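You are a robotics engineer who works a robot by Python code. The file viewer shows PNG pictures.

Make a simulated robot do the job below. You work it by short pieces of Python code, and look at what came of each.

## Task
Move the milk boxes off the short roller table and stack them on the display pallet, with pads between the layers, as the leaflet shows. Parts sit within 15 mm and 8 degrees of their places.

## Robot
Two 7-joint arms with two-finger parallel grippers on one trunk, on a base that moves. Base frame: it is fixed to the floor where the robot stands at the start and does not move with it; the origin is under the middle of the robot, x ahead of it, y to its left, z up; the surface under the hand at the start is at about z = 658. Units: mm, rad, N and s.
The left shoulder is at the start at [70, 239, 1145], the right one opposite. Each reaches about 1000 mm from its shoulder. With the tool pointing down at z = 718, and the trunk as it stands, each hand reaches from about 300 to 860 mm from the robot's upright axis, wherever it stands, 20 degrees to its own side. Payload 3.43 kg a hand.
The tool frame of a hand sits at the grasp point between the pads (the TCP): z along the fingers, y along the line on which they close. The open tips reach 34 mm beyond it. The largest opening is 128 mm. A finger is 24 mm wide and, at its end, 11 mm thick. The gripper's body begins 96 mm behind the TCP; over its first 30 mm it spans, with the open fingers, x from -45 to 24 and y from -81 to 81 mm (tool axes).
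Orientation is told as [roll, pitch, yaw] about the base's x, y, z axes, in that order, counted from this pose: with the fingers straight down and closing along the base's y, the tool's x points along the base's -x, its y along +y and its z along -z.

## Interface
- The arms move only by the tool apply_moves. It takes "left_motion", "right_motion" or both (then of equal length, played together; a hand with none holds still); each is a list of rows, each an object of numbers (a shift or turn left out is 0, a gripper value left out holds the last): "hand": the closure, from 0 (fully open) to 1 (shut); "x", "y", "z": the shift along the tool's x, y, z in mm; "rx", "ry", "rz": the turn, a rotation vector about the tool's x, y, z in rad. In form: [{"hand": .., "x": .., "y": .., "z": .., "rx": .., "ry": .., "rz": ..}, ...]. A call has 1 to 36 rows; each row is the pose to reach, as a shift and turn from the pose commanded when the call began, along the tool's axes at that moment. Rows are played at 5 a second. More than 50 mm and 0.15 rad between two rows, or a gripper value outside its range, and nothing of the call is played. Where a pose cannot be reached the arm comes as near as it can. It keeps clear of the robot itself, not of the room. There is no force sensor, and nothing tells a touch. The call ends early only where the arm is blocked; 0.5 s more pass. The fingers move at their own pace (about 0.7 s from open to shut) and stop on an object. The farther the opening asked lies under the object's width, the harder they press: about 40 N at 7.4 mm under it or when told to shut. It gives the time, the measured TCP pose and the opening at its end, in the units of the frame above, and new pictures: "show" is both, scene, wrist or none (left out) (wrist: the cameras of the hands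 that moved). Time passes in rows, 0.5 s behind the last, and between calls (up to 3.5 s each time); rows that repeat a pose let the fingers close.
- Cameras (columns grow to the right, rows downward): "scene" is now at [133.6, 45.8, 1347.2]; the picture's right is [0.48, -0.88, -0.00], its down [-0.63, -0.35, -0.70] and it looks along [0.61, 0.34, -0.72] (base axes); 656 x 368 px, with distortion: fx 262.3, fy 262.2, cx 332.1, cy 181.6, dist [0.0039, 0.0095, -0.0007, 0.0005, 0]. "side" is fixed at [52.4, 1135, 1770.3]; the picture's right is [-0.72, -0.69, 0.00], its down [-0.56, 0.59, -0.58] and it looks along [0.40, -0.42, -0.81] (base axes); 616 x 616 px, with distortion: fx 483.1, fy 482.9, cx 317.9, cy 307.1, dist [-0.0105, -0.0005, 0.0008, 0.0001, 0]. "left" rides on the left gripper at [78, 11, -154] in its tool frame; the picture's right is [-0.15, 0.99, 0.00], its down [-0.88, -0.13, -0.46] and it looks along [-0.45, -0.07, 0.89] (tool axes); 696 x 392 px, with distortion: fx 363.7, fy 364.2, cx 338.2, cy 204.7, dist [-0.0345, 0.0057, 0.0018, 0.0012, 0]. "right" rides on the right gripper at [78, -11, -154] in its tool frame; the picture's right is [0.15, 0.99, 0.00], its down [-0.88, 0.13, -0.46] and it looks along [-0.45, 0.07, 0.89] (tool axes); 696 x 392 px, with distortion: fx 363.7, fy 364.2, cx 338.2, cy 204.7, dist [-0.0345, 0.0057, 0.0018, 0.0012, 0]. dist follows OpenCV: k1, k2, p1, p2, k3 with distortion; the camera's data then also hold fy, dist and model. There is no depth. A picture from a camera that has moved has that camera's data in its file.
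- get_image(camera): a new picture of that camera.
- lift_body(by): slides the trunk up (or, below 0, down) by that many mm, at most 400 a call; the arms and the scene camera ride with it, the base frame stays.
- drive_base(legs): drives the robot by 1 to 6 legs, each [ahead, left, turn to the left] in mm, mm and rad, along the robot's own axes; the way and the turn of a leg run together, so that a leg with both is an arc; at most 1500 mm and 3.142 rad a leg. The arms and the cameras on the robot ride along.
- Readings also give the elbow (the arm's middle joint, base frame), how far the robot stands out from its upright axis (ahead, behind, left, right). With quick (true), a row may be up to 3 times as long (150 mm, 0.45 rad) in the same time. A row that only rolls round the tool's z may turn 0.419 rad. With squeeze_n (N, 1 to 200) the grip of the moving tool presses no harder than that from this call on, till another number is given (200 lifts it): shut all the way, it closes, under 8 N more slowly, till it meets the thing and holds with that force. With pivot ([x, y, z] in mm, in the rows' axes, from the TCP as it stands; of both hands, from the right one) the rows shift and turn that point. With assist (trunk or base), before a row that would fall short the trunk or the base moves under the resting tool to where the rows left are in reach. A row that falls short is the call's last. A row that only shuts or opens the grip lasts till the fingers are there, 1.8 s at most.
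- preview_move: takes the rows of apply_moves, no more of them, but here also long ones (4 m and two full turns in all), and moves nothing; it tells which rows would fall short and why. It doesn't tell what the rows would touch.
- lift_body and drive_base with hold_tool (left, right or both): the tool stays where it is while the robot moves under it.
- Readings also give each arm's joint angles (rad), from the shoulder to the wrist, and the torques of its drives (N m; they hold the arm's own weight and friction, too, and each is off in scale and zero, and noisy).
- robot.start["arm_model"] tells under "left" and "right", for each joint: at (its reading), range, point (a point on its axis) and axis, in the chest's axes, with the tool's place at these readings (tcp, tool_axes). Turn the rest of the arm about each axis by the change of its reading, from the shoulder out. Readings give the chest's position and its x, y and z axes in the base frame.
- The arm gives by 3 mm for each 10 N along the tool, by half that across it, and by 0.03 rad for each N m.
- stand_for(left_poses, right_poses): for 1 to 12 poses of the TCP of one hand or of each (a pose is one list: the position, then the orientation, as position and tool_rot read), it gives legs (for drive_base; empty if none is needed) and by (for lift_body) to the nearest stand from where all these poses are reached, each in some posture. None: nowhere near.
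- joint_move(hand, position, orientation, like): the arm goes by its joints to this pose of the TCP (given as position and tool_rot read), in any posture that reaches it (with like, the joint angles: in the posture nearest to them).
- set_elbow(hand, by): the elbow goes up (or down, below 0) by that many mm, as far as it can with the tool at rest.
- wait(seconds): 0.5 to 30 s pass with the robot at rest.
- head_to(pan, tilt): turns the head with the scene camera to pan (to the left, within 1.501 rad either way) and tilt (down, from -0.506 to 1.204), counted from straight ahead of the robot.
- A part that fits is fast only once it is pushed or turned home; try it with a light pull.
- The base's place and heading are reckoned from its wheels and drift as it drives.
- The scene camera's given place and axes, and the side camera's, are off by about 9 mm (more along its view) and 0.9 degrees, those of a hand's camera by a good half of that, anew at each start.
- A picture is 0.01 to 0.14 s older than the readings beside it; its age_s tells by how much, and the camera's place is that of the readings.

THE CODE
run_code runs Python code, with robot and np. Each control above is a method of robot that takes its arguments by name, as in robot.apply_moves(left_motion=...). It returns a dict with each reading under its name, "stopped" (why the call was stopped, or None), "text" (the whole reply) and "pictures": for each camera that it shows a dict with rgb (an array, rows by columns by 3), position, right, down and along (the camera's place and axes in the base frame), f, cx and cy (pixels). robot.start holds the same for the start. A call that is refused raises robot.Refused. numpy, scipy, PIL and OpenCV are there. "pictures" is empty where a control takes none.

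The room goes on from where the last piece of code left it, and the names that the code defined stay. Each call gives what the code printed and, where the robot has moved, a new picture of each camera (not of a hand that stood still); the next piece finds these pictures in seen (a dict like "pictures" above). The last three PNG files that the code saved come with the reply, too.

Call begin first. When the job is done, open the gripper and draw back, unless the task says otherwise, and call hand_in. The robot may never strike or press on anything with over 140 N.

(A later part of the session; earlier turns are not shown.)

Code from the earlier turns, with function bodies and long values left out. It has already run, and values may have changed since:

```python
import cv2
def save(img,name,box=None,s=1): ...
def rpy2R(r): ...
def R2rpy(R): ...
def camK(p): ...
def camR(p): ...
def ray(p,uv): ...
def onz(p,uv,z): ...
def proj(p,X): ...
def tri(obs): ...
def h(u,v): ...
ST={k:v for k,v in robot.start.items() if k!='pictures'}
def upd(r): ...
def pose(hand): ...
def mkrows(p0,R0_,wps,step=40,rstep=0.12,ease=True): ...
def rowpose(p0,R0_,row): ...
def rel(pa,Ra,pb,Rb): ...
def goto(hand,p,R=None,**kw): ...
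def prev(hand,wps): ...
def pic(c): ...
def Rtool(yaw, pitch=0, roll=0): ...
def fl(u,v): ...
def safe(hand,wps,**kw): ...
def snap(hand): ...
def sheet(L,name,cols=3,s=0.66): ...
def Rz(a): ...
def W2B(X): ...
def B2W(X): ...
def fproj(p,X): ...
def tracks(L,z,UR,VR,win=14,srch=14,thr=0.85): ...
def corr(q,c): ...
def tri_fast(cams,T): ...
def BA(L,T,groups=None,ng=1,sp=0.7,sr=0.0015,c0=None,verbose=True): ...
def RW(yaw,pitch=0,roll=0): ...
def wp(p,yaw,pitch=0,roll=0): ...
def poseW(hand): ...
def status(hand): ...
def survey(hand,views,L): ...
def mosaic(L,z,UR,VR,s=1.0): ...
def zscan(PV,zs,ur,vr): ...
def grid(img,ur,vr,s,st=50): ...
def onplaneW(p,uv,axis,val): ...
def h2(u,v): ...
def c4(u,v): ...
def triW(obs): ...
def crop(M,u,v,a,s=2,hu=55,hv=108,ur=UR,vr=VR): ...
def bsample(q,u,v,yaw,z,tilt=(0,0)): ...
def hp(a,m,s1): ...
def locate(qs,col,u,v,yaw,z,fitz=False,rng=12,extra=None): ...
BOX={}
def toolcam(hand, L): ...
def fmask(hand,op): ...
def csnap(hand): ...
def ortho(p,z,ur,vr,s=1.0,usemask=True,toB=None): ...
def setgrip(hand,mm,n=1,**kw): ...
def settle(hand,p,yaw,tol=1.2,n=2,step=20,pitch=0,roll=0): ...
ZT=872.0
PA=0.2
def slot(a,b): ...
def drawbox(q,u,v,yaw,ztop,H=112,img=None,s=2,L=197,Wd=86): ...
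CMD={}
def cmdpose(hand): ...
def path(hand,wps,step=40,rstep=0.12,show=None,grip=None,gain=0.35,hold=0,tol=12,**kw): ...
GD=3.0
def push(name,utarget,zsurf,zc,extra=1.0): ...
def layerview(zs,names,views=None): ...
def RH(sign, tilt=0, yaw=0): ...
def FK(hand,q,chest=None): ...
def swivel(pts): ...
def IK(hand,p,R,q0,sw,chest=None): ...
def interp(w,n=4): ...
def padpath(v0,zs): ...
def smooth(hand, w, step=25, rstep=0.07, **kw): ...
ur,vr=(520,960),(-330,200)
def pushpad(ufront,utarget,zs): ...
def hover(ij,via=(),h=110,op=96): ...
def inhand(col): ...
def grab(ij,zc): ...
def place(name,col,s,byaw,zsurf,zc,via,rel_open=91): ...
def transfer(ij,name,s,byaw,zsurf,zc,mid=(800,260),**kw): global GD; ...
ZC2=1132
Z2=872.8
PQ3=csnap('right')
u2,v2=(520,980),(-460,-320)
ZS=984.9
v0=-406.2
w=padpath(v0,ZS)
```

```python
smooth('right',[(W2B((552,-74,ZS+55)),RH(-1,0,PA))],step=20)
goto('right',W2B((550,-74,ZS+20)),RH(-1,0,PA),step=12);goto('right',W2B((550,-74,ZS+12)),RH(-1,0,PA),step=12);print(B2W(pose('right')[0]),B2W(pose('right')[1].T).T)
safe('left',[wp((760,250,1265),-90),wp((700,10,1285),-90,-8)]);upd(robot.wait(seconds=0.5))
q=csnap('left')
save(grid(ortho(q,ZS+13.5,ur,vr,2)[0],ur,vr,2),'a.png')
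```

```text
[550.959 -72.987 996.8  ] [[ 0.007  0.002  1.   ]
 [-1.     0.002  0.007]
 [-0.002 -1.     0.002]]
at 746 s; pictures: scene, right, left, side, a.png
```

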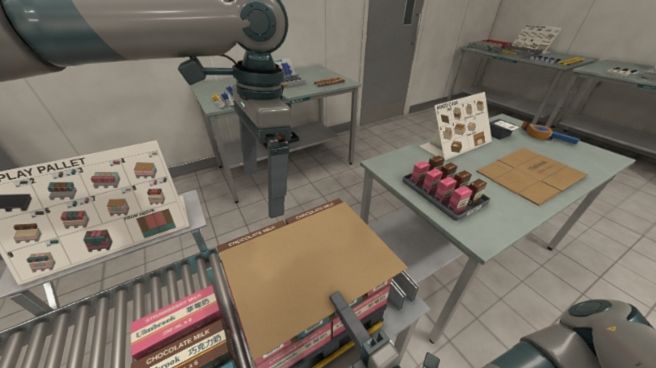

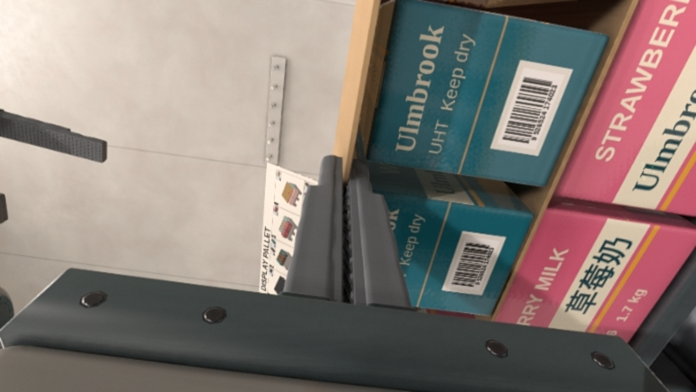

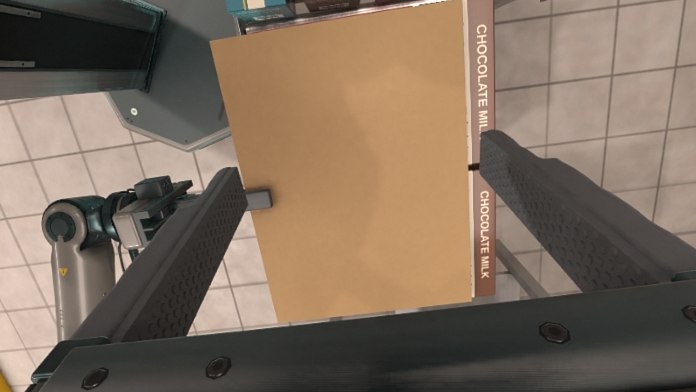

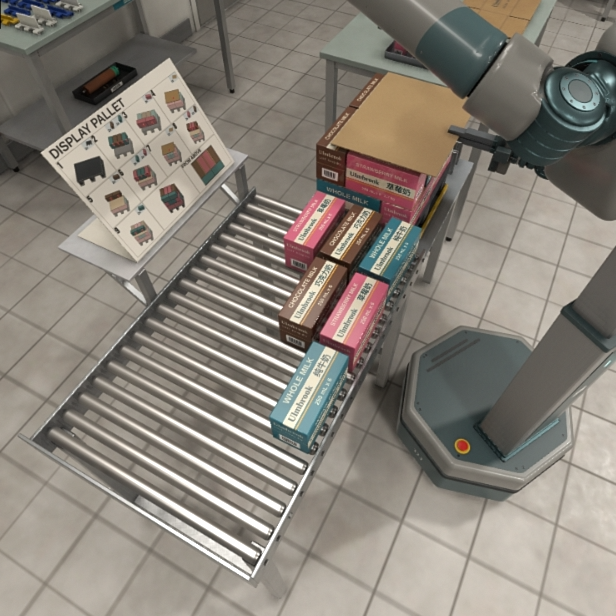

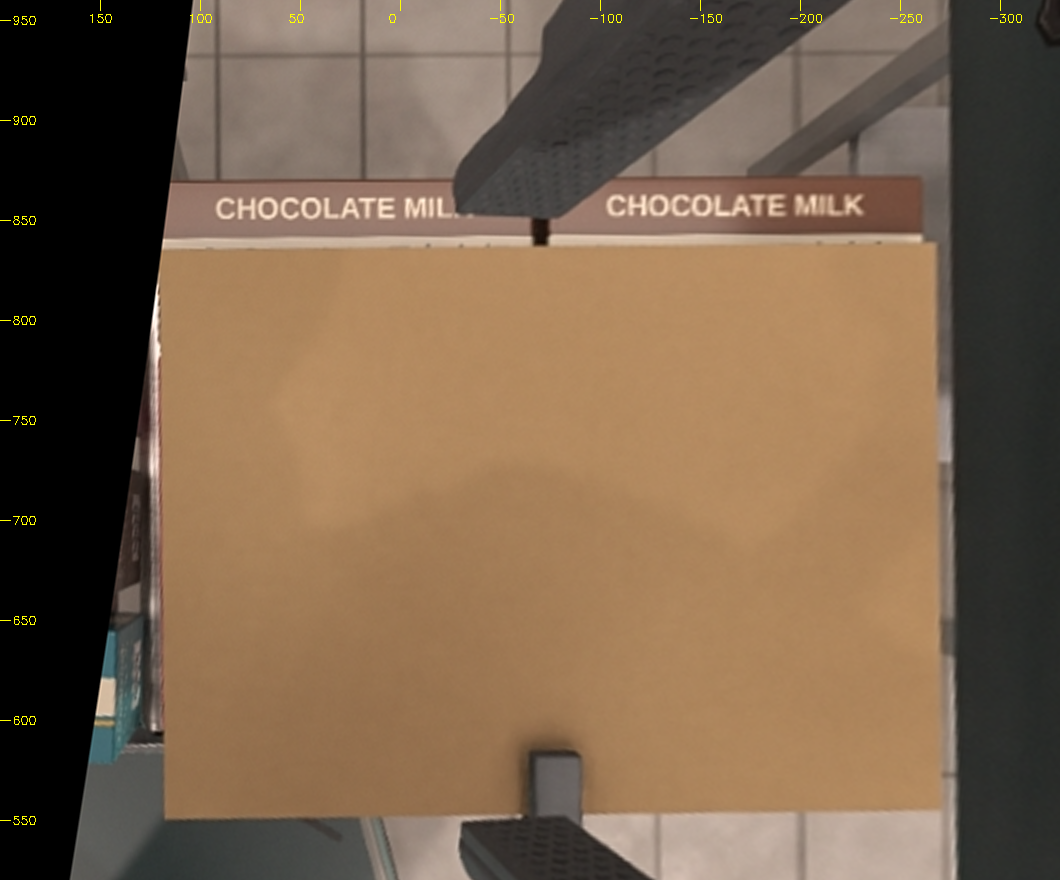

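```python
goto('right',W2B((550,-74,ZS+2)),RH(-1,0,PA-0.3),step=3,gain=0);print(B2W(pose('right')[0]))
setgrip('right',26)
goto('right',W2B((490,-74,ZS+2)),RH(-1,0,PA),step=12)
wout=[(W2B((470,-200,995)),RH(-1,0,0)),(W2B((450,-400,1065)),RH(-1,10,-10)),(W2B((440,-450,1175)),RH(-1,50,-20)),wp((400,-470,1295),50)]
t=prev('right',wout);print(t)
assert 'every row' in t
smooth('right',wout,step=35,rstep=0.1);status('right')
q=pushpad(551,591,ZS)
```

```text
[549.866 -75.27  985.7  ]
every row is in reach
right [ 400.  -468.7 1296.4] [50.02 -0.23 -0.06] open 25.8 elbow [  75. -483. 1429.] q [2.005, 1.187, -1.625, 1.831, 1.817, -1.864, -0.724] chest z 1350.4
left [ 527.   -73.6 1006.7] [0.06 0.11 0.11] open 127.9 elbow [ 733.  145. 1395.] q [1.71, 0.091, -2.035, 2.026, 1.492, -1.108, 2.45] chest z 1352.0
left [ 578.1  -74.3 1007.4] [0.17 0.06 0.11] open 127.9 elbow [ 749.  177. 1397.] q [1.709, 0.169, -2.04, 1.957, 1.529, -1.108, 2.292] chest z 1352.0
at 775 s; pictures: scene, right, left, side, a.png
```

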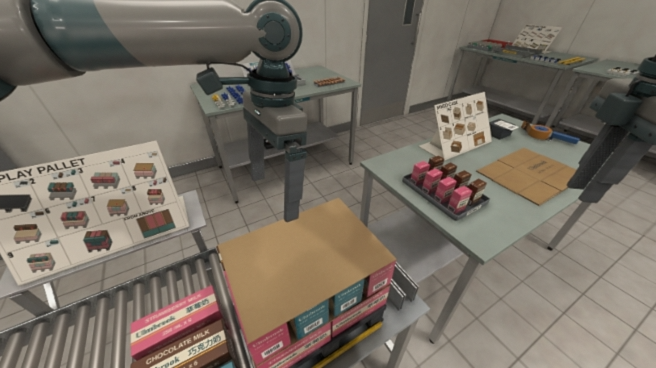

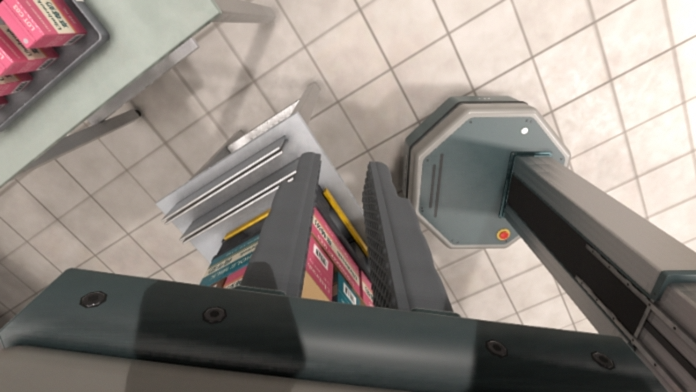

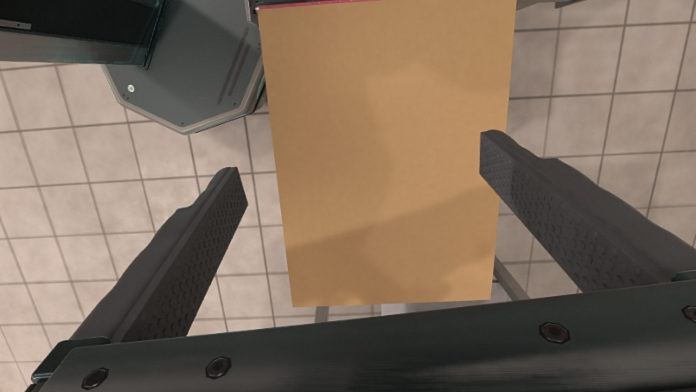

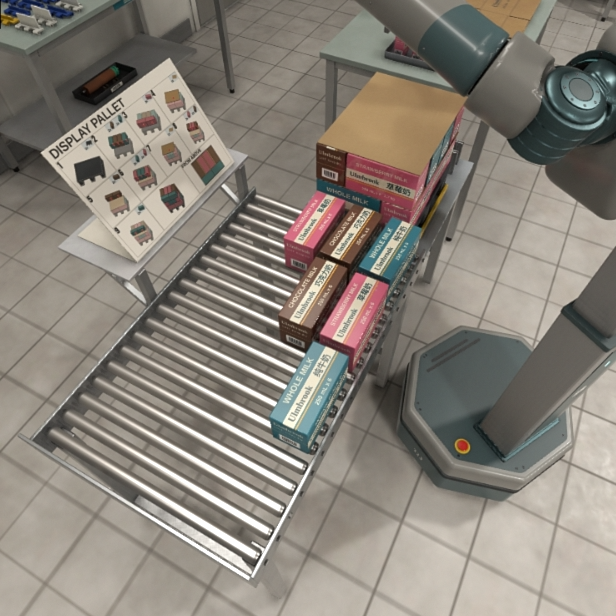

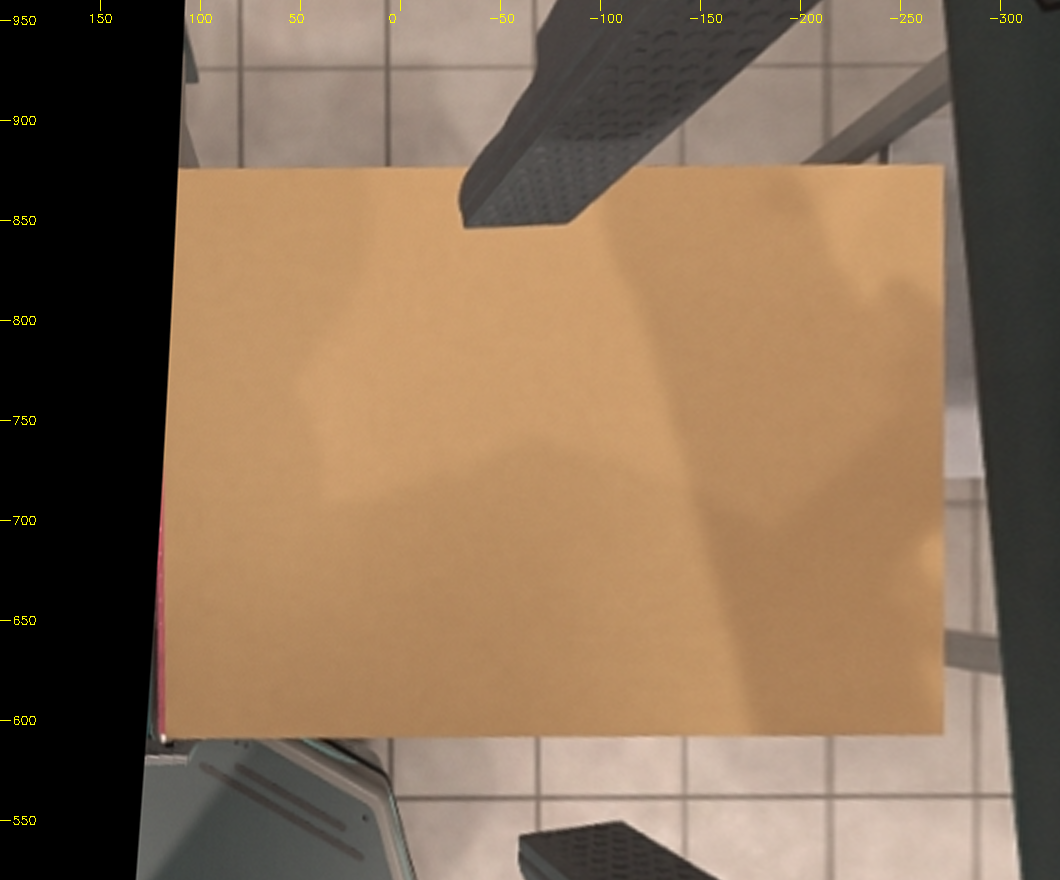

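```python
Z3=987.5;ZC3=1243
def transfer3(ij,name,s,byaw,zsurf=Z3,zc=ZC3):
    global GD
    b=BOX[ij];GD=2.0
    a,e=poseW('left');out=(max(b['u'],740),max(b['v'],320))
    hover(ij,[wp((780,300,max(zc,a[2])),-75),wp((out[0],out[1],1020),-90)])
    grab(ij,ZT+138)
    safe('left',[wp((out[0],out[1],ZT+145),-90)],step=30)
    safe('left',[wp((out[0],out[1],zc),-90)],step=35)
    r=place(name,b['c'],s,byaw,zsurf,zc,[wp((760,200,zc),(byaw-90)*0.6-90*0.4)])
    b['done']=True;return r
transfer3((1,0),'L3_0',slot(44,-155.3),90+PA)
transfer3((2,0),'L3_1',slot(44,-51.6),90+PA)
```

```text
hover (1, 0) B seen [695.651 264.273  -0.949   0.984] shift [0.213 1.341 0.004]
left [695.5 262.9 980. ] [-90.64   0.06   0.06] open 95.7 elbow [ 721.  584. 1326.] q [1.546, 1.159, -1.988, 2.339, 1.244, -1.265, 0.173] chest z 1345.4
grip 85.7 in hand [-0.188  1.067  0.168  1.323  0.968]
down [ 778.  -229.2 1097.7] [ 0.23 -0.06  0.06] expected [ 779.115 -228.953 1098.403]
L3_0 B placed [ 777.431 -229.032   90.4   1098.774    0.968] err [-0.611  0.113  0.2   -1.026]
hover (2, 0) P seen [803.081 265.858   1.67    0.973] shift [ 0.419  2.017 -0.061]
left [800.9 264.7 981.1] [-88.35  -0.     0.  ] open 95.8 elbow [ 725.  577. 1332.] q [1.557, 1.145, -1.923, 2.028, 1.396, -1.244, -0.106] chest z 1346.0
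grip 85.7 in hand [0.143 1.383 0.047 2.257 0.965]
down [ 778.9 -126.2 1097.6] [ 0.    0.06 -0.06] expected [ 778.959 -125.568 1097.59 ]
L3_1 P placed [ 778.397 -125.389   90.057 1098.903    0.984] err [ 0.717  0.057 -0.143 -0.897]
at 851 s; pictures: scene, left, side
```

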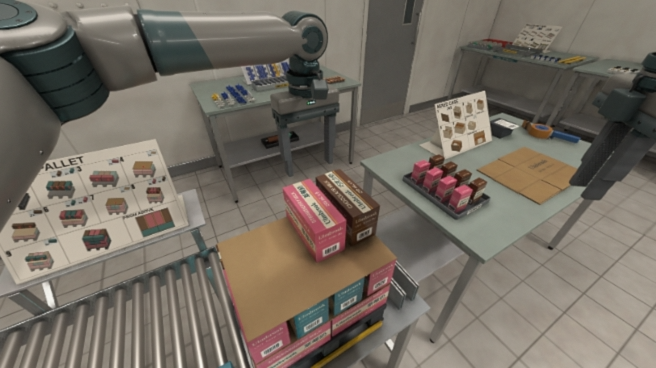

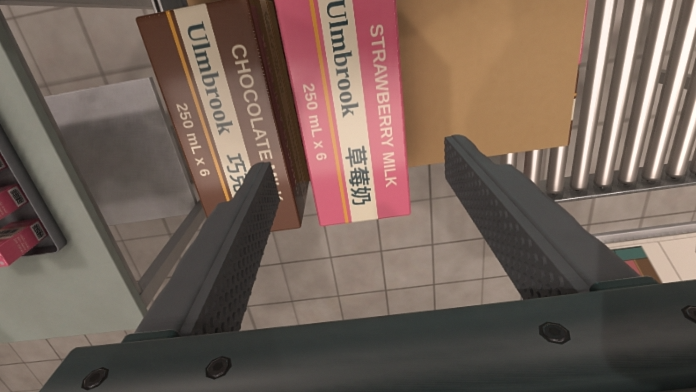

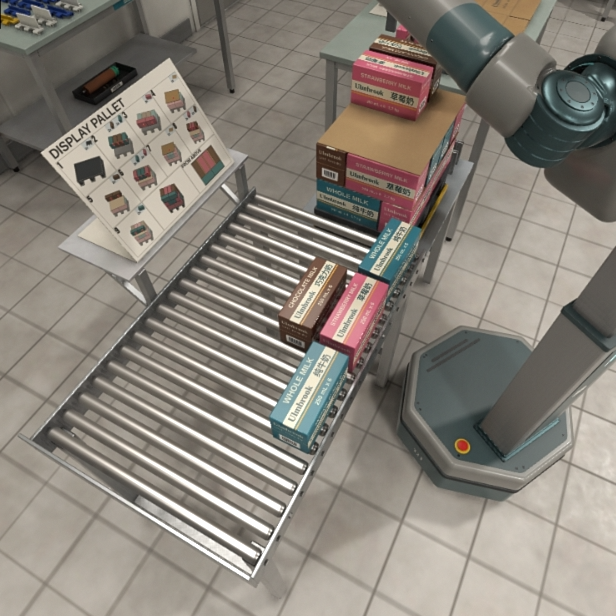

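```python
upd(robot.lift_body(by=70));CMD.clear()
transfer3((0,1),'L3_2',slot(44,51.8),90+PA)
transfer3((1,1),'L3_3',slot(44,155.2),90+PA)
```

```text
hover (0, 1) P seen [586.615 475.811   1.057   0.974] shift [-1.084  0.034 -0.033]
left [584.8 474.9 982.2] [-88.46   0.29   0.17] open 95.6 elbow [ 521.  747. 1410.] q [1.3, 1.758, -2.187, 2.477, 0.829, -1.025, -0.101] chest z 1413.9
grip 85.9 in hand [0.075 1.147 0.026 1.619 0.97 ]
left hand would fall short: row 1 (row 1: joint 4 at its end (1 is at the shoulder); short by 5.0 mm and 0.0 rad; the last pose is in reach with the trunk moved by -350.0 mm; with assist the robot looks for a place from which the rows are in reach)
Traceback (most recent call last):
  File "code61", line 3, in <module>
    transfer3((0,1),'L3_2',slot(44,51.8),90+PA)
    ~~~~~~~~~^^^^^^^^^^^^^^^^^^^^^^^^^^^^^^^^^^
  File "code60", line 8, in transfer3
    grab(ij,ZT+138)
    ~~~~^^^^^^^^^^^
  File "code52", line 29, in grab
    safe('left',[wp((b['u'],b['v'],zc),y)],step=28)
    ~~~~^^^^^^^^^^^^^^^^^^^^^^^^^^^^^^^^^^^^^^^^^^^
  File "code8", line 10, in safe
    print(t); raise RuntimeError('unreachable')
              ^^^^^^^^^^^^^^^^^^^^^^^^^^^^^^^^^
RuntimeError: unreachable
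at 868 s; pictures: scene, right, left, side
```

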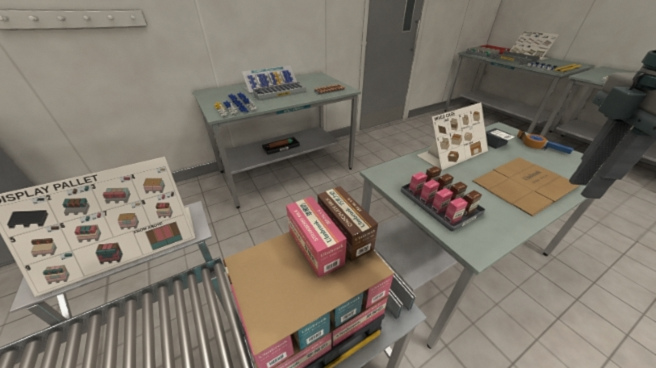

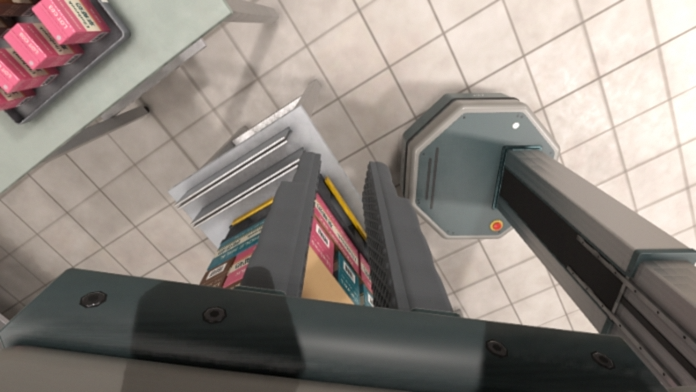

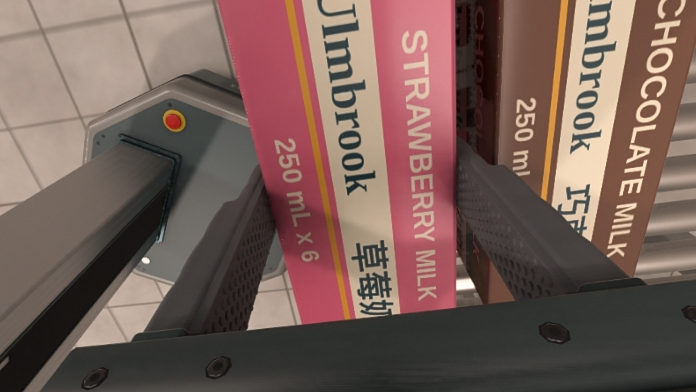

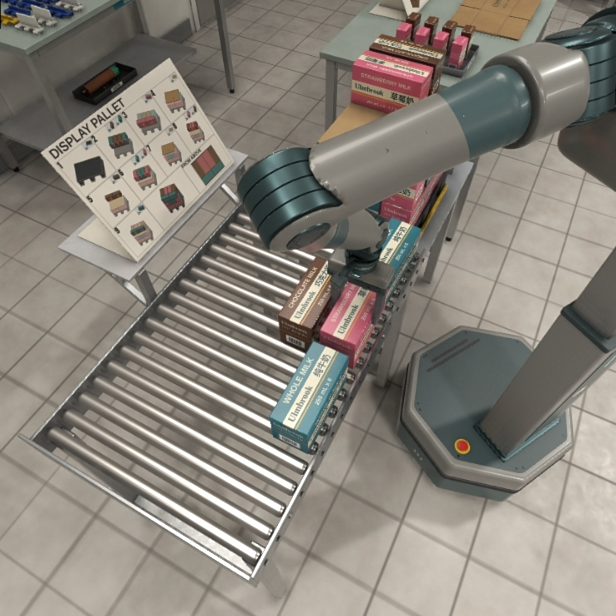

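```python
print(ST['trunk travel left (down, up)'])
upd(robot.lift_body(by=38));CMD.clear();status('left')
b=BOX[0,1];out=(740,476)
safe('left',[wp((b['u'],b['v'],ZT+135),b['yaw']-90)],step=25);status('left')
safe('left',[wp((out[0],out[1],ZT+145),-90)],step=30)
safe('left',[wp((out[0],out[1],ZC3),-90)],step=35)
place('L3_2','P',slot(44,51.8),90+PA,Z3,ZC3,[wp((760,200,ZC3),-36)]);b['done']=True
transfer3((1,1),'L3_3',slot(44,155.2),90+PA)
```

```text
[-893.0, 47.0]
left [586.7 474.4 925.5] [-88.98   0.17  -0.06] open 85.9 elbow [ 601.  706. 1411.] q [1.073, 1.518, -2.238, 2.283, 0.564, -0.822, 0.173] chest z 1449.9
left [ 586.2  477.9 1005.7] [-88.98   0.11  -0.06] open 85.9 elbow [ 541.  742. 1450.] q [1.136, 1.716, -2.082, 2.454, 0.782, -0.974, -0.054] chest z 1450.8
down [ 778.4  -21.4 1098.2] [-0.06 -0.29 -0.  ] expected [ 778.461  -22.159 1098.168]
L3_2 P placed [ 778.289  -21.588   89.956 1098.757    0.984] err [ 0.97   0.459 -0.244 -1.043]
hover (1, 1) B seen [694.439 476.477   1.573   0.982] shift [ 0.124  0.619 -0.104]
left [693.9 476.4 982.2] [-88.01   0.17  -0.23] open 95.9 elbow [ 585.  716. 1437.] q [0.934, 1.599, -1.726, 2.162, 1.072, -0.925, -0.279] chest z 1449.1
grip 85.7 in hand [-0.181  0.583  0.079  1.936  0.975]
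down [ 777.4   81.2 1097.1] [ 0.17 -0.17  0.06] expected [ 777.54    81.501 1097.885]
L3_3 B placed [ 776.751   82.24    90.352 1099.726    0.979] err [-0.207  0.887  0.152 -0.074]
at 928 s; pictures: scene, right, left, side
```

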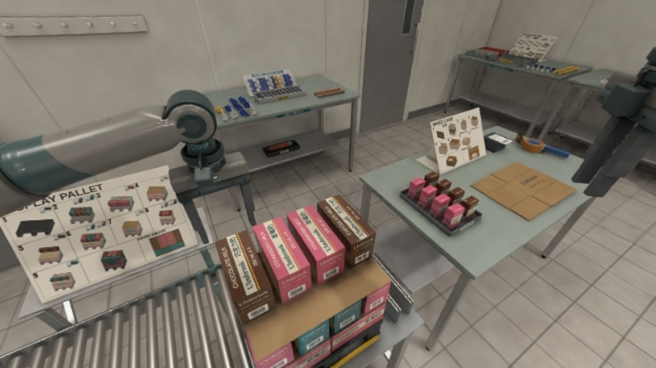

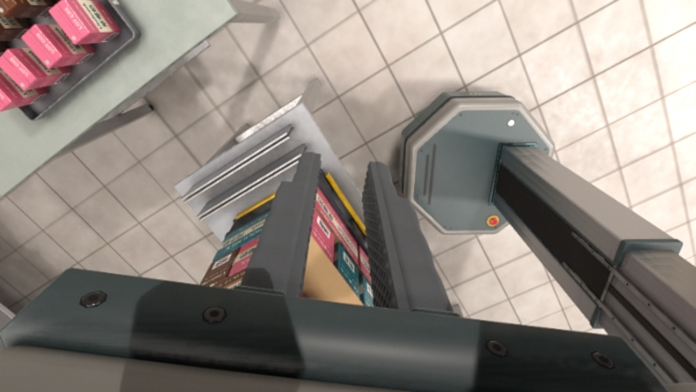

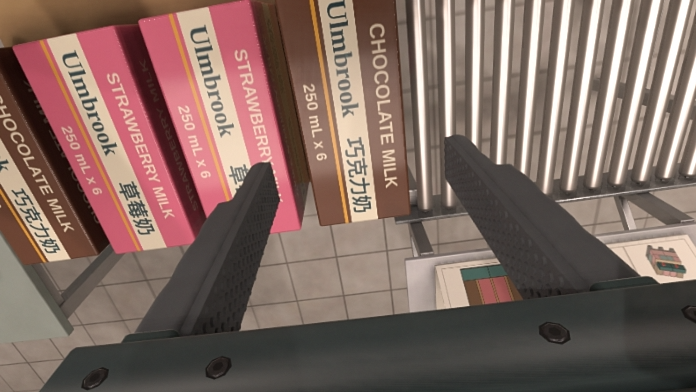

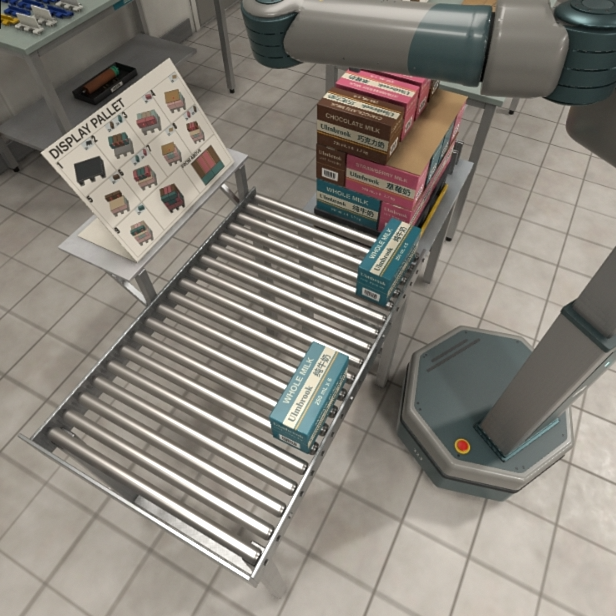

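```python
GD=2.0
b=BOX[0,0]
hover((0,0),[wp((780,300,ZC3),-75),wp((740,330,1020),-90)],h=95)
grab((0,0),ZT+45)
safe('left',[wp((740,330,ZT+60),-90)],step=25)
safe('left',[wp((740,330,ZC3),-90)],step=35)
place('L3_4','T',slot(-115,-99.5),PA,Z3,ZC3,[wp((740,150,ZC3),-90)]);b['done']=True
transfer3((0,2),'L3_5',slot(-115,101),PA)
```

```text
hover (0, 0) T seen [587.572 265.225  -1.775   0.977] shift [-0.959  2.652  0.001]
left [587.4 264.2 967.4] [-91.84   0.11   0.17] open 95.7 elbow [ 684.  577. 1288.] q [0.82, 1.068, -1.621, 2.416, 0.787, -1.395, 0.351] chest z 1447.1
grip 85.7 in hand [-0.167  1.752  0.097  1.662  0.962]
down [ 618.6 -176.2 1097.2] [-90.13  -0.11  -0.  ] expected [ 619.015 -175.647 1098.193]
L3_4 T placed [ 618.948 -175.742    0.041 1099.675    0.982] err [ 0.1   -1.841 -0.159 -0.125]
hover (0, 2) T seen [587.289 691.435   1.37    0.981] shift [0.821 3.009 0.019]
left [587.5 687.9 980.4] [-88.69   0.29   0.11] open 95.5 elbow [ 436.  767. 1510.] q [1.021, 2.007, -2.107, 2.033, 1.222, -0.545, -0.869] chest z 1442.7
grip 85.8 in hand [-0.195  1.026 -0.01   3.171  0.974]
down [ 620.1   25.9 1096.7] [-90.01  -0.29  -0.11] expected [ 618.297   25.62  1096.648]
L3_5 T placed [ 618.508   26.966    0.125 1098.493    0.984] err [ 0.36   0.368 -0.075 -1.307]
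at 1010 s; pictures: scene, left, side
```

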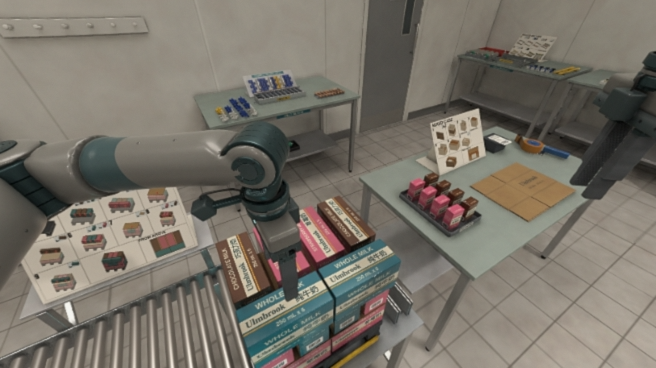

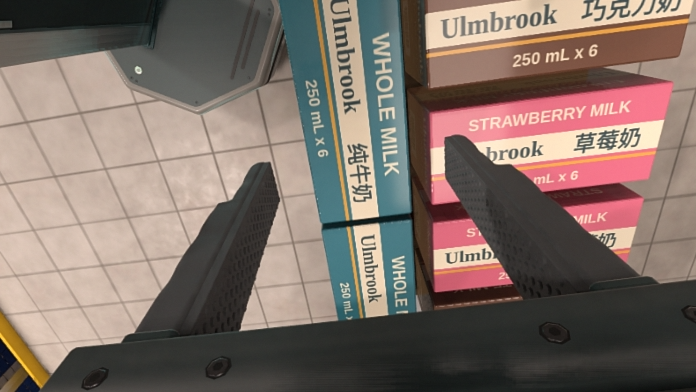

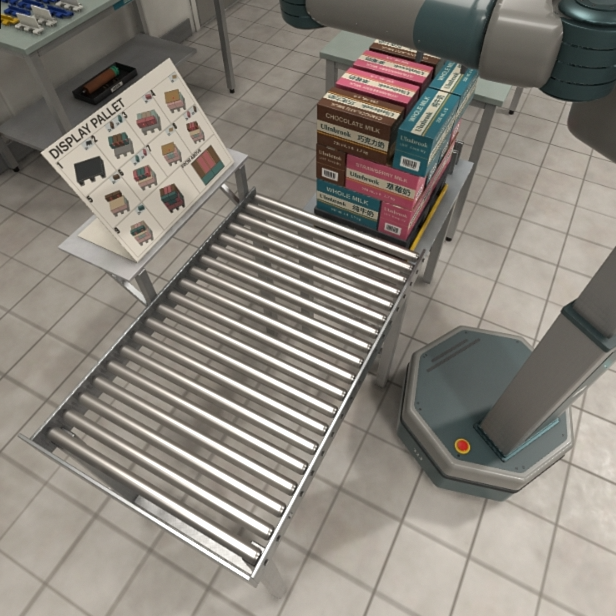

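```python
q=push('L3_5',634,Z3,1205,extra=2.0)
q=push('L3_4',634.5,Z3,1205,extra=1.5)
LV3=layerview(1099.2,['L3_%d'%i for i in range(6)])
```

```text
left [ 554.1   26.6 1204.4] [0.29 0.23 0.06] open 103.8 elbow [ 783.  276. 1405.] q [1.457, 0.421, -1.47, 2.321, 1.527, -1.684, 2.424] chest z 1447.1
left [ 550.6   26.6 1042.4] [ 0.23 -0.17 -0.  ] open 103.8 elbow [ 754.  297. 1301.] q [1.196, 0.436, -1.688, 2.208, 1.133, -1.553, 2.323] chest z 1447.6
left [ 578.3   29.2 1042.9] [ 0.12 -0.06  0.  ] open 103.8 elbow [ 760.  315. 1309.] q [1.21, 0.48, -1.677, 2.166, 1.15, -1.527, 2.238] chest z 1448.8
L3_5 pushed to [ 635.475   28.048    0.05  1098.72     0.988] target 634
left [ 553.5 -176.5 1204.9] [0.17 0.17 0.29] open 103.8 elbow [ 717.  120. 1417.] q [1.482, 0.026, -1.484, 1.7, 1.491, -1.669, 2.194] chest z 1450.2
left [ 553.8 -174.  1042.8] [ 0.29 -0.29 -0.17] open 103.8 elbow [ 701.  134. 1318.] q [1.269, 0.031, -1.662, 1.607, 1.262, -1.48, 2.133] chest z 1450.4
left [ 577.9 -177.9 1041.4] [-0.06  0.06 -0.06] open 103.8 elbow [ 707.  138. 1322.] q [1.272, 0.049, -1.653, 1.564, 1.271, -1.471, 2.065] chest z 1450.5
L3_4 pushed to [ 633.161 -174.703    0.004 1100.07     0.986] target 634.5
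L3_0 B [ 778.025 -229.287   90.591    0.904] a,b= [  44.  -155.4]
L3_1 P [ 778.379 -125.64    90.175    0.923] a,b= [ 44.7 -51.8]
L3_2 P [777.727 -21.999  90.038   0.922] a,b= [44.4 51.8]
L3_3 B [776.886  80.535  90.331   0.882] a,b= [ 43.9 154.4]
L3_4 T [ 632.743 -175.606   -0.051    0.944] a,b= [-101.1 -101.3]
L3_5 T [634.561  25.794   0.124   0.927] a,b= [-98.6 100.1]
at 1044 s; pictures: scene, left, side, a.png
```

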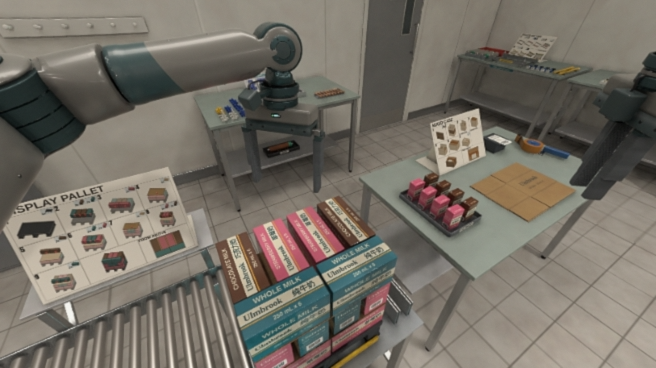

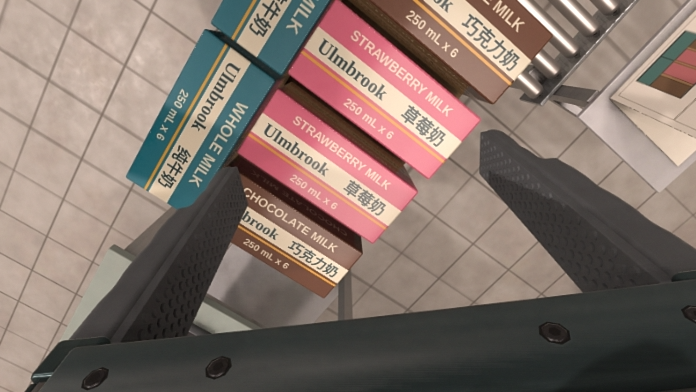

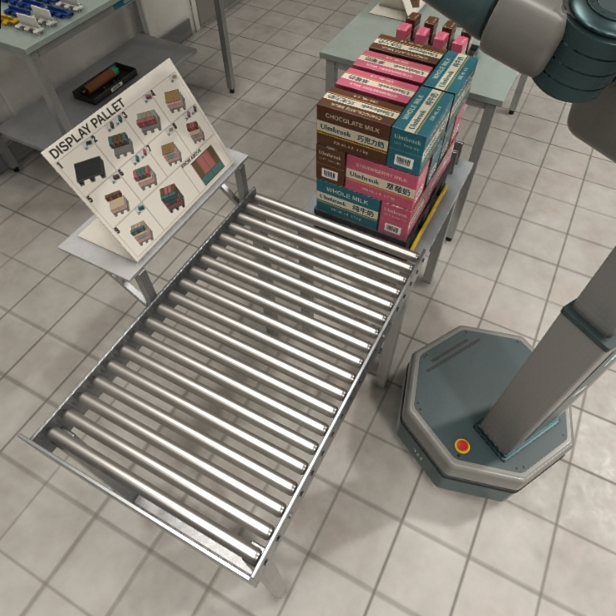

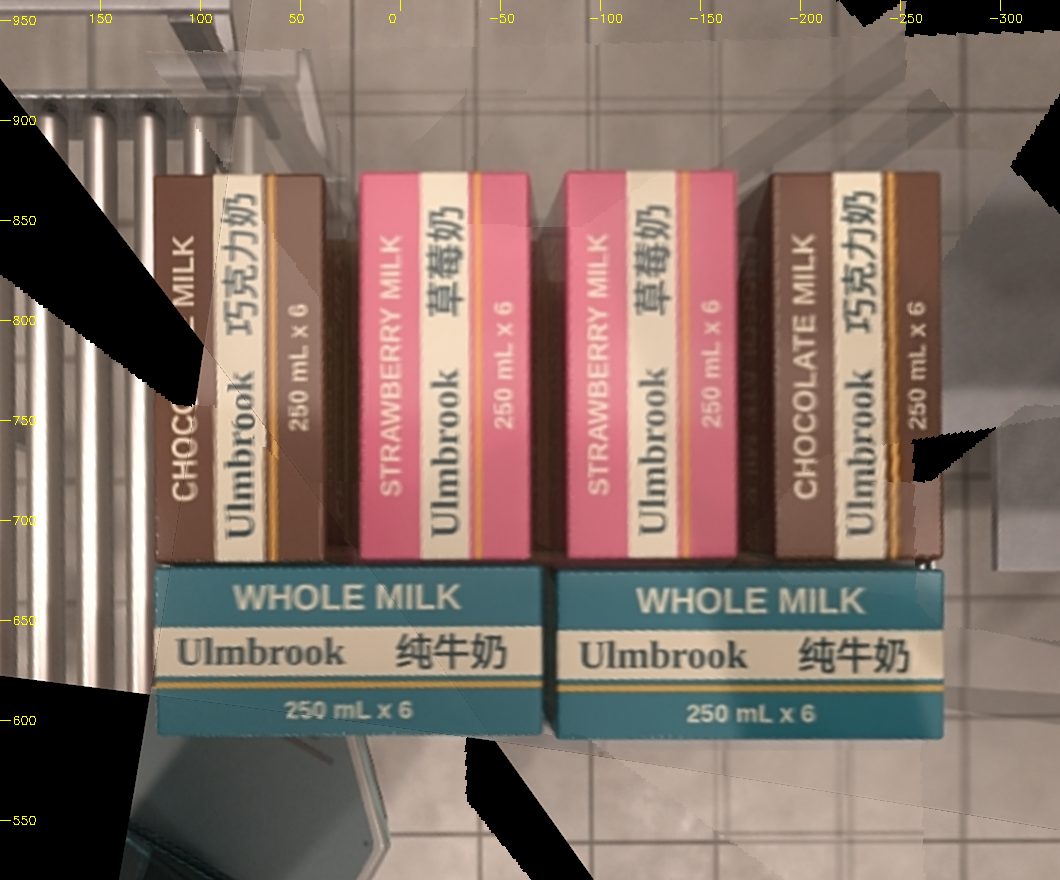

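```python
safe('left',[wp((780,300,1330),-80),wp((740,480,1130),-90,30)],grip=0);upd(robot.wait(seconds=0.5));FL=csnap('left')
setgrip('right',128)
for c in [((420,-300,1200),28,30),((420,-330,1200),30,25),((420,-380,1220),35,20)]:
    t=prev('right',[wp(*c)])
    if 'every row' in t: safe('right',[wp(*c)]);break
upd(robot.wait(seconds=0.5));FR=csnap('right');status('right')
def face(q,axis,val,hr,zr=(650,1130),s=2):
    hs=np.arange(hr[0],hr[1],np.sign(hr[1]-hr[0])/s);zs=np.arange(zr[1],zr[0],-1/s);Z,Hh=np.meshgrid(zs,hs,indexing='ij')
    X=np.stack([np.full_like(Z,val),Hh,Z],-1) if axis==0 else np.stack([Hh,np.full_like(Z,val),Z],-1)
    m=fproj(q,W2B(X)).astype(np.float32);return cv2.remap(q['rgb'],m[...,0],m[...,1],cv2.INTER_CUBIC)
save(np.hstack([face(FL,1,122.5,(910,560)),face(FR,0,590,(160,-310))]),'a.png',s=0.85)
save(FL['rgb'][::-1,::-1],'b.png',s=1.5);save(FR['rgb'][::-1,::-1],'c.png',s=1.5)
```

```text
right [ 420.3 -298.9 1198.9] [28.13 30.19 -0.06] open 128.0 elbow [   2. -474. 1443.] q [1.604, 1.398, -1.761, 2.386, 1.47, -0.93, -0.024] chest z 1447.2
at 1054 s; pictures: scene, right, left, side, a.png, b.png, c.png
```

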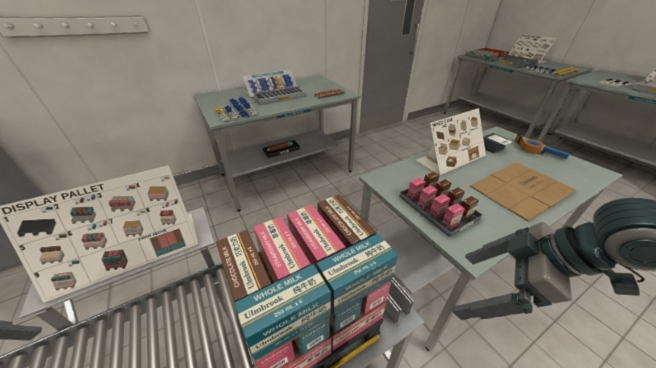

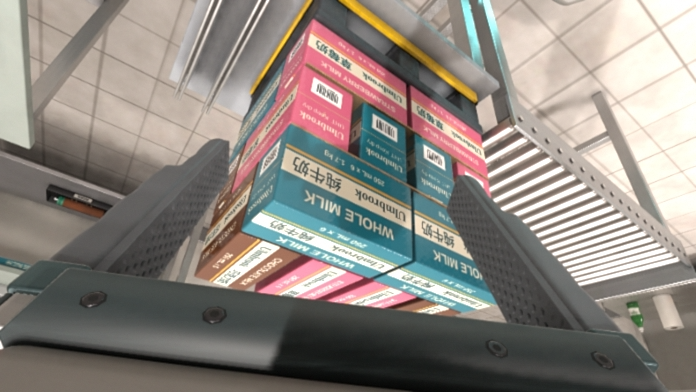

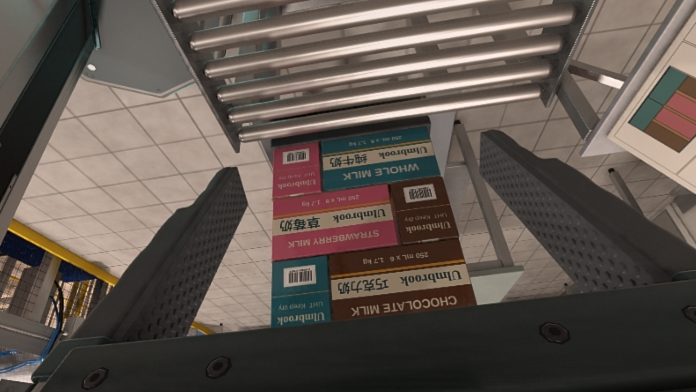

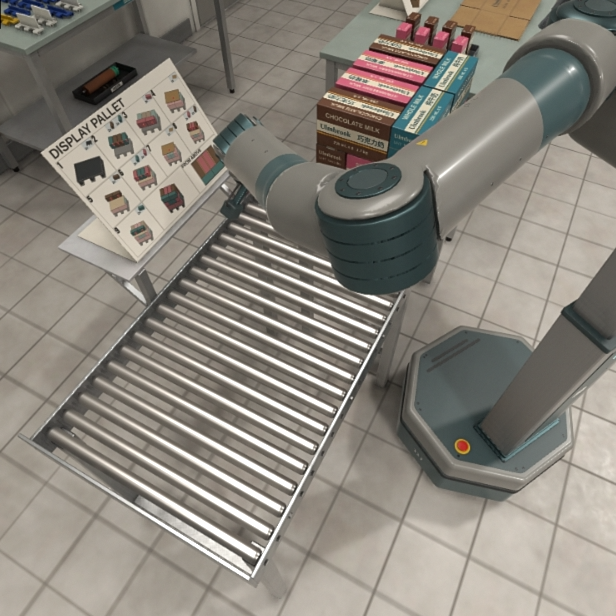

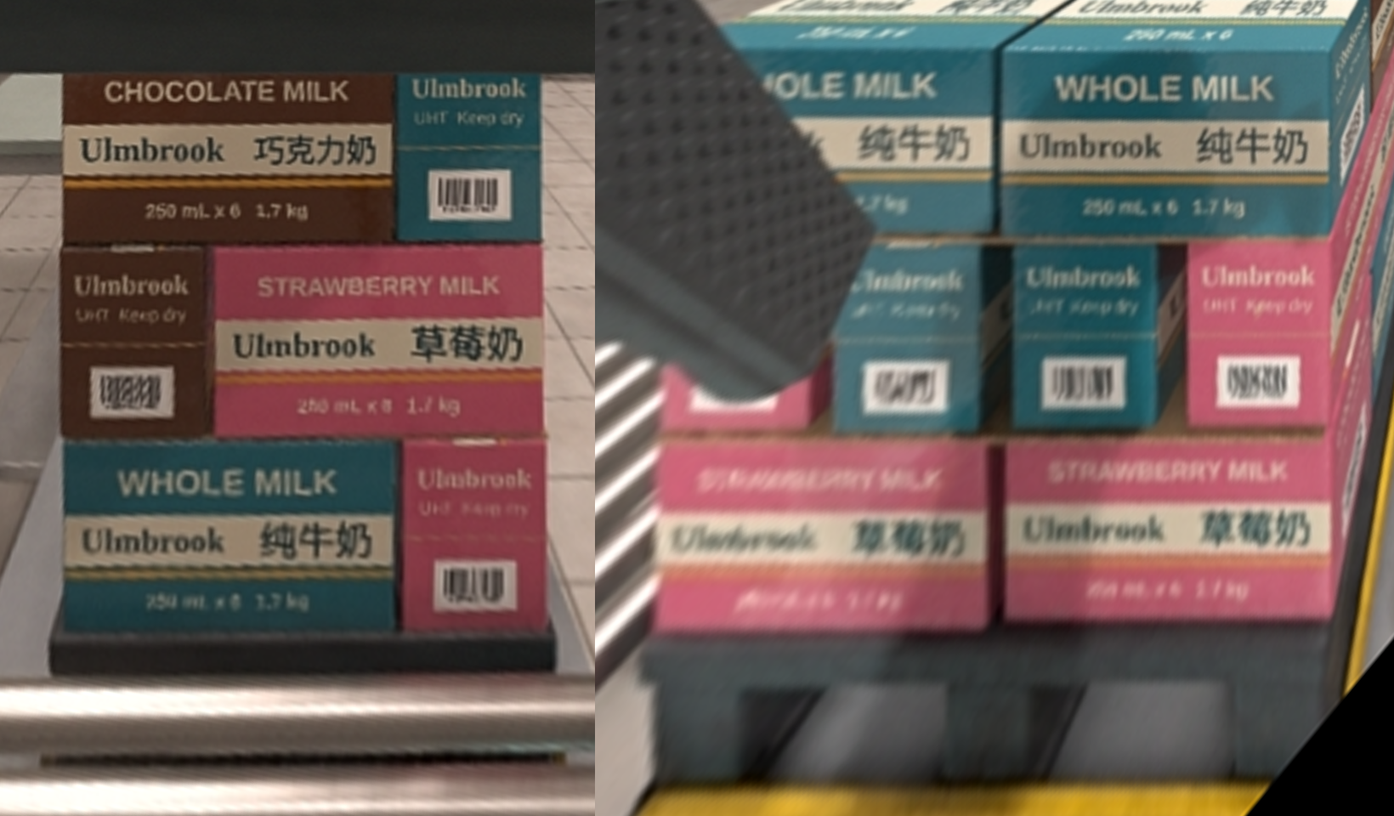

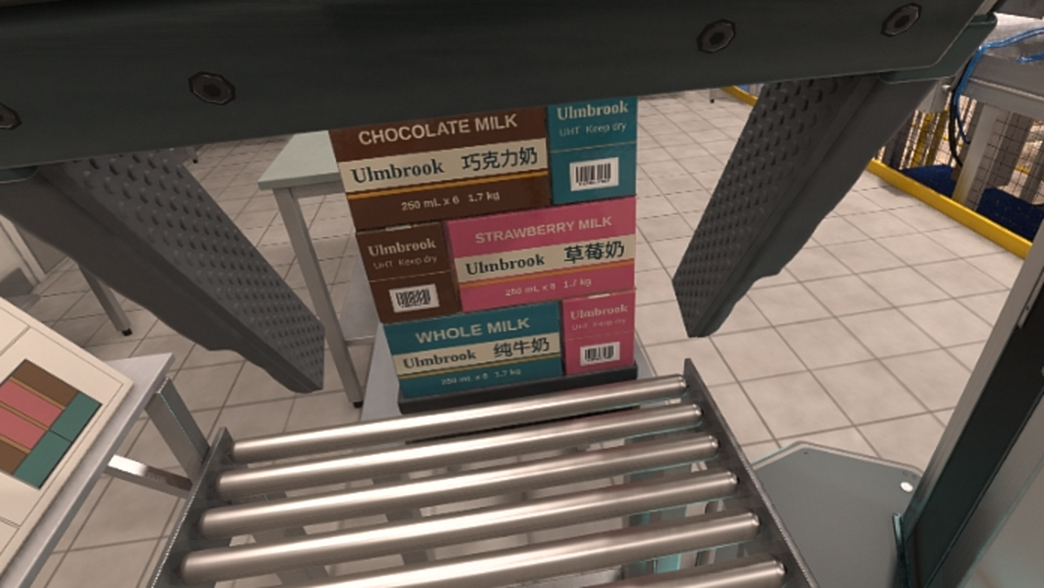

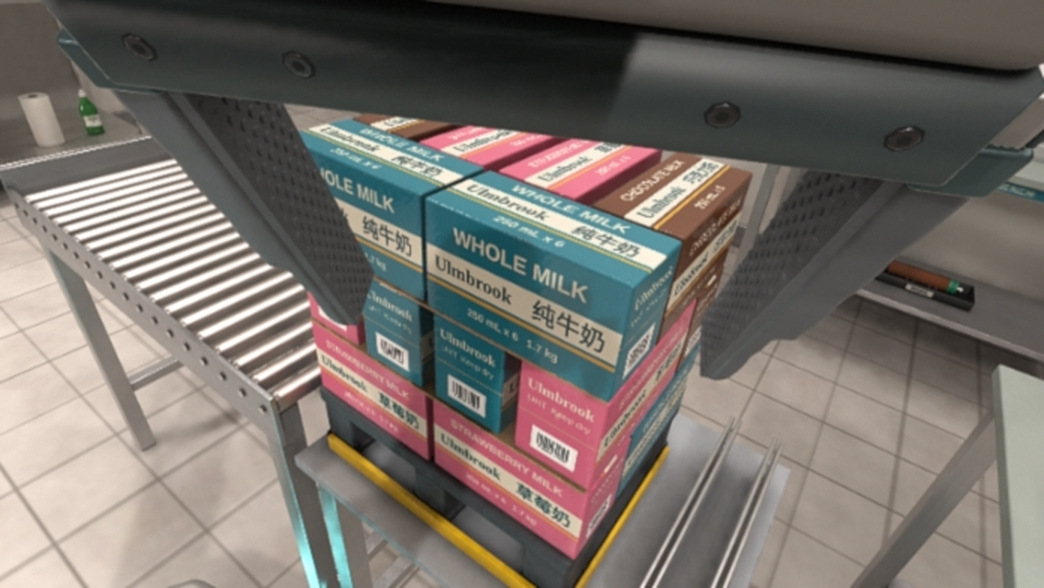

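```python
safe('right',[wp((380,-480,1330),30,10)])
safe('left',[wp((740,620,1280),-90,0)])
r=upd(robot.wait(seconds=3));status('left');status('right')
```

```text
left [ 738.8  617.8 1279.8] [-90.01   0.11  -0.06] open 127.7 elbow [ 439.  773. 1478.] q [1.389, 1.99, -1.253, 2.018, 1.705, -1.672, -0.998] chest z 1441.2
right [ 379.7 -481.  1329. ] [29.68 10.14  0.  ] open 128.0 elbow [  12. -478. 1484.] q [1.934, 1.353, -1.662, 1.887, 1.812, -1.635, -0.483] chest z 1441.2
at 1062 s; pictures: scene, right, left, side
```

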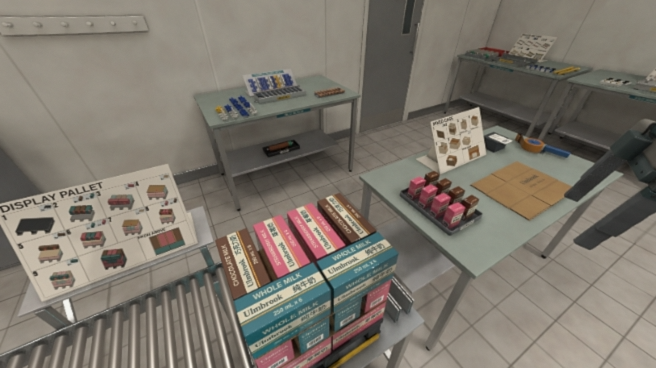

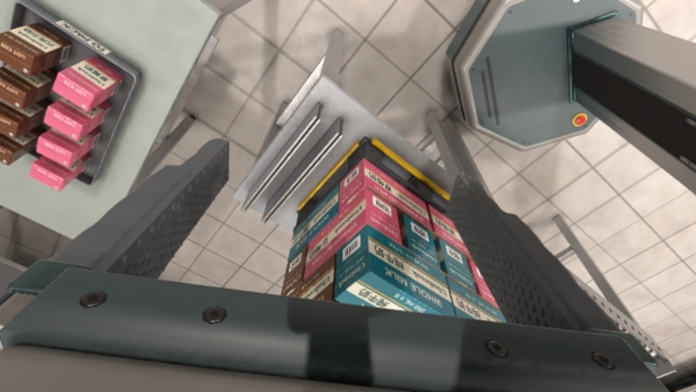

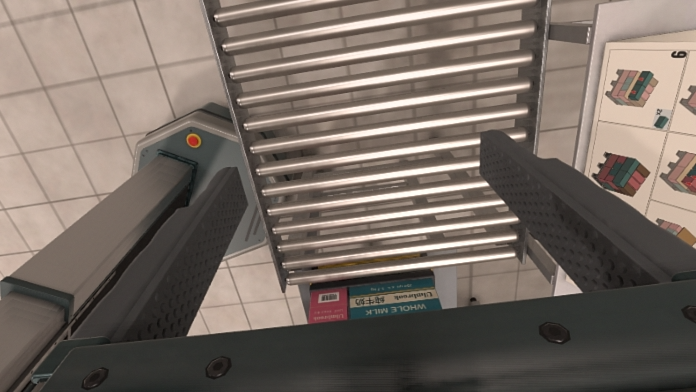

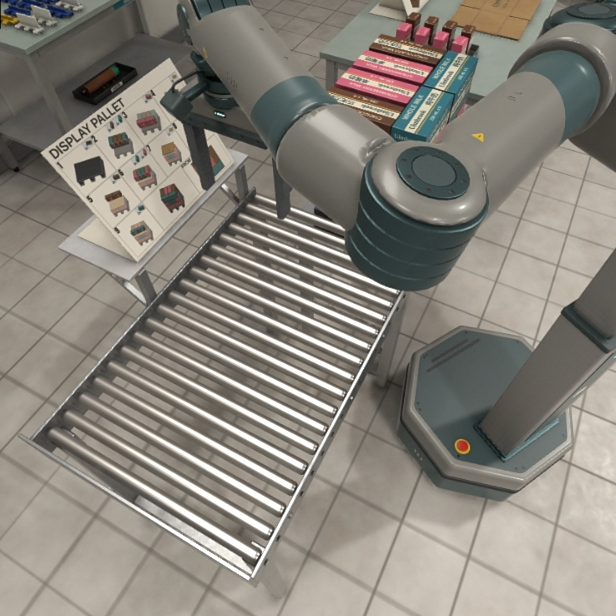

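Request:
hand_in()

```text
Handed in.
```

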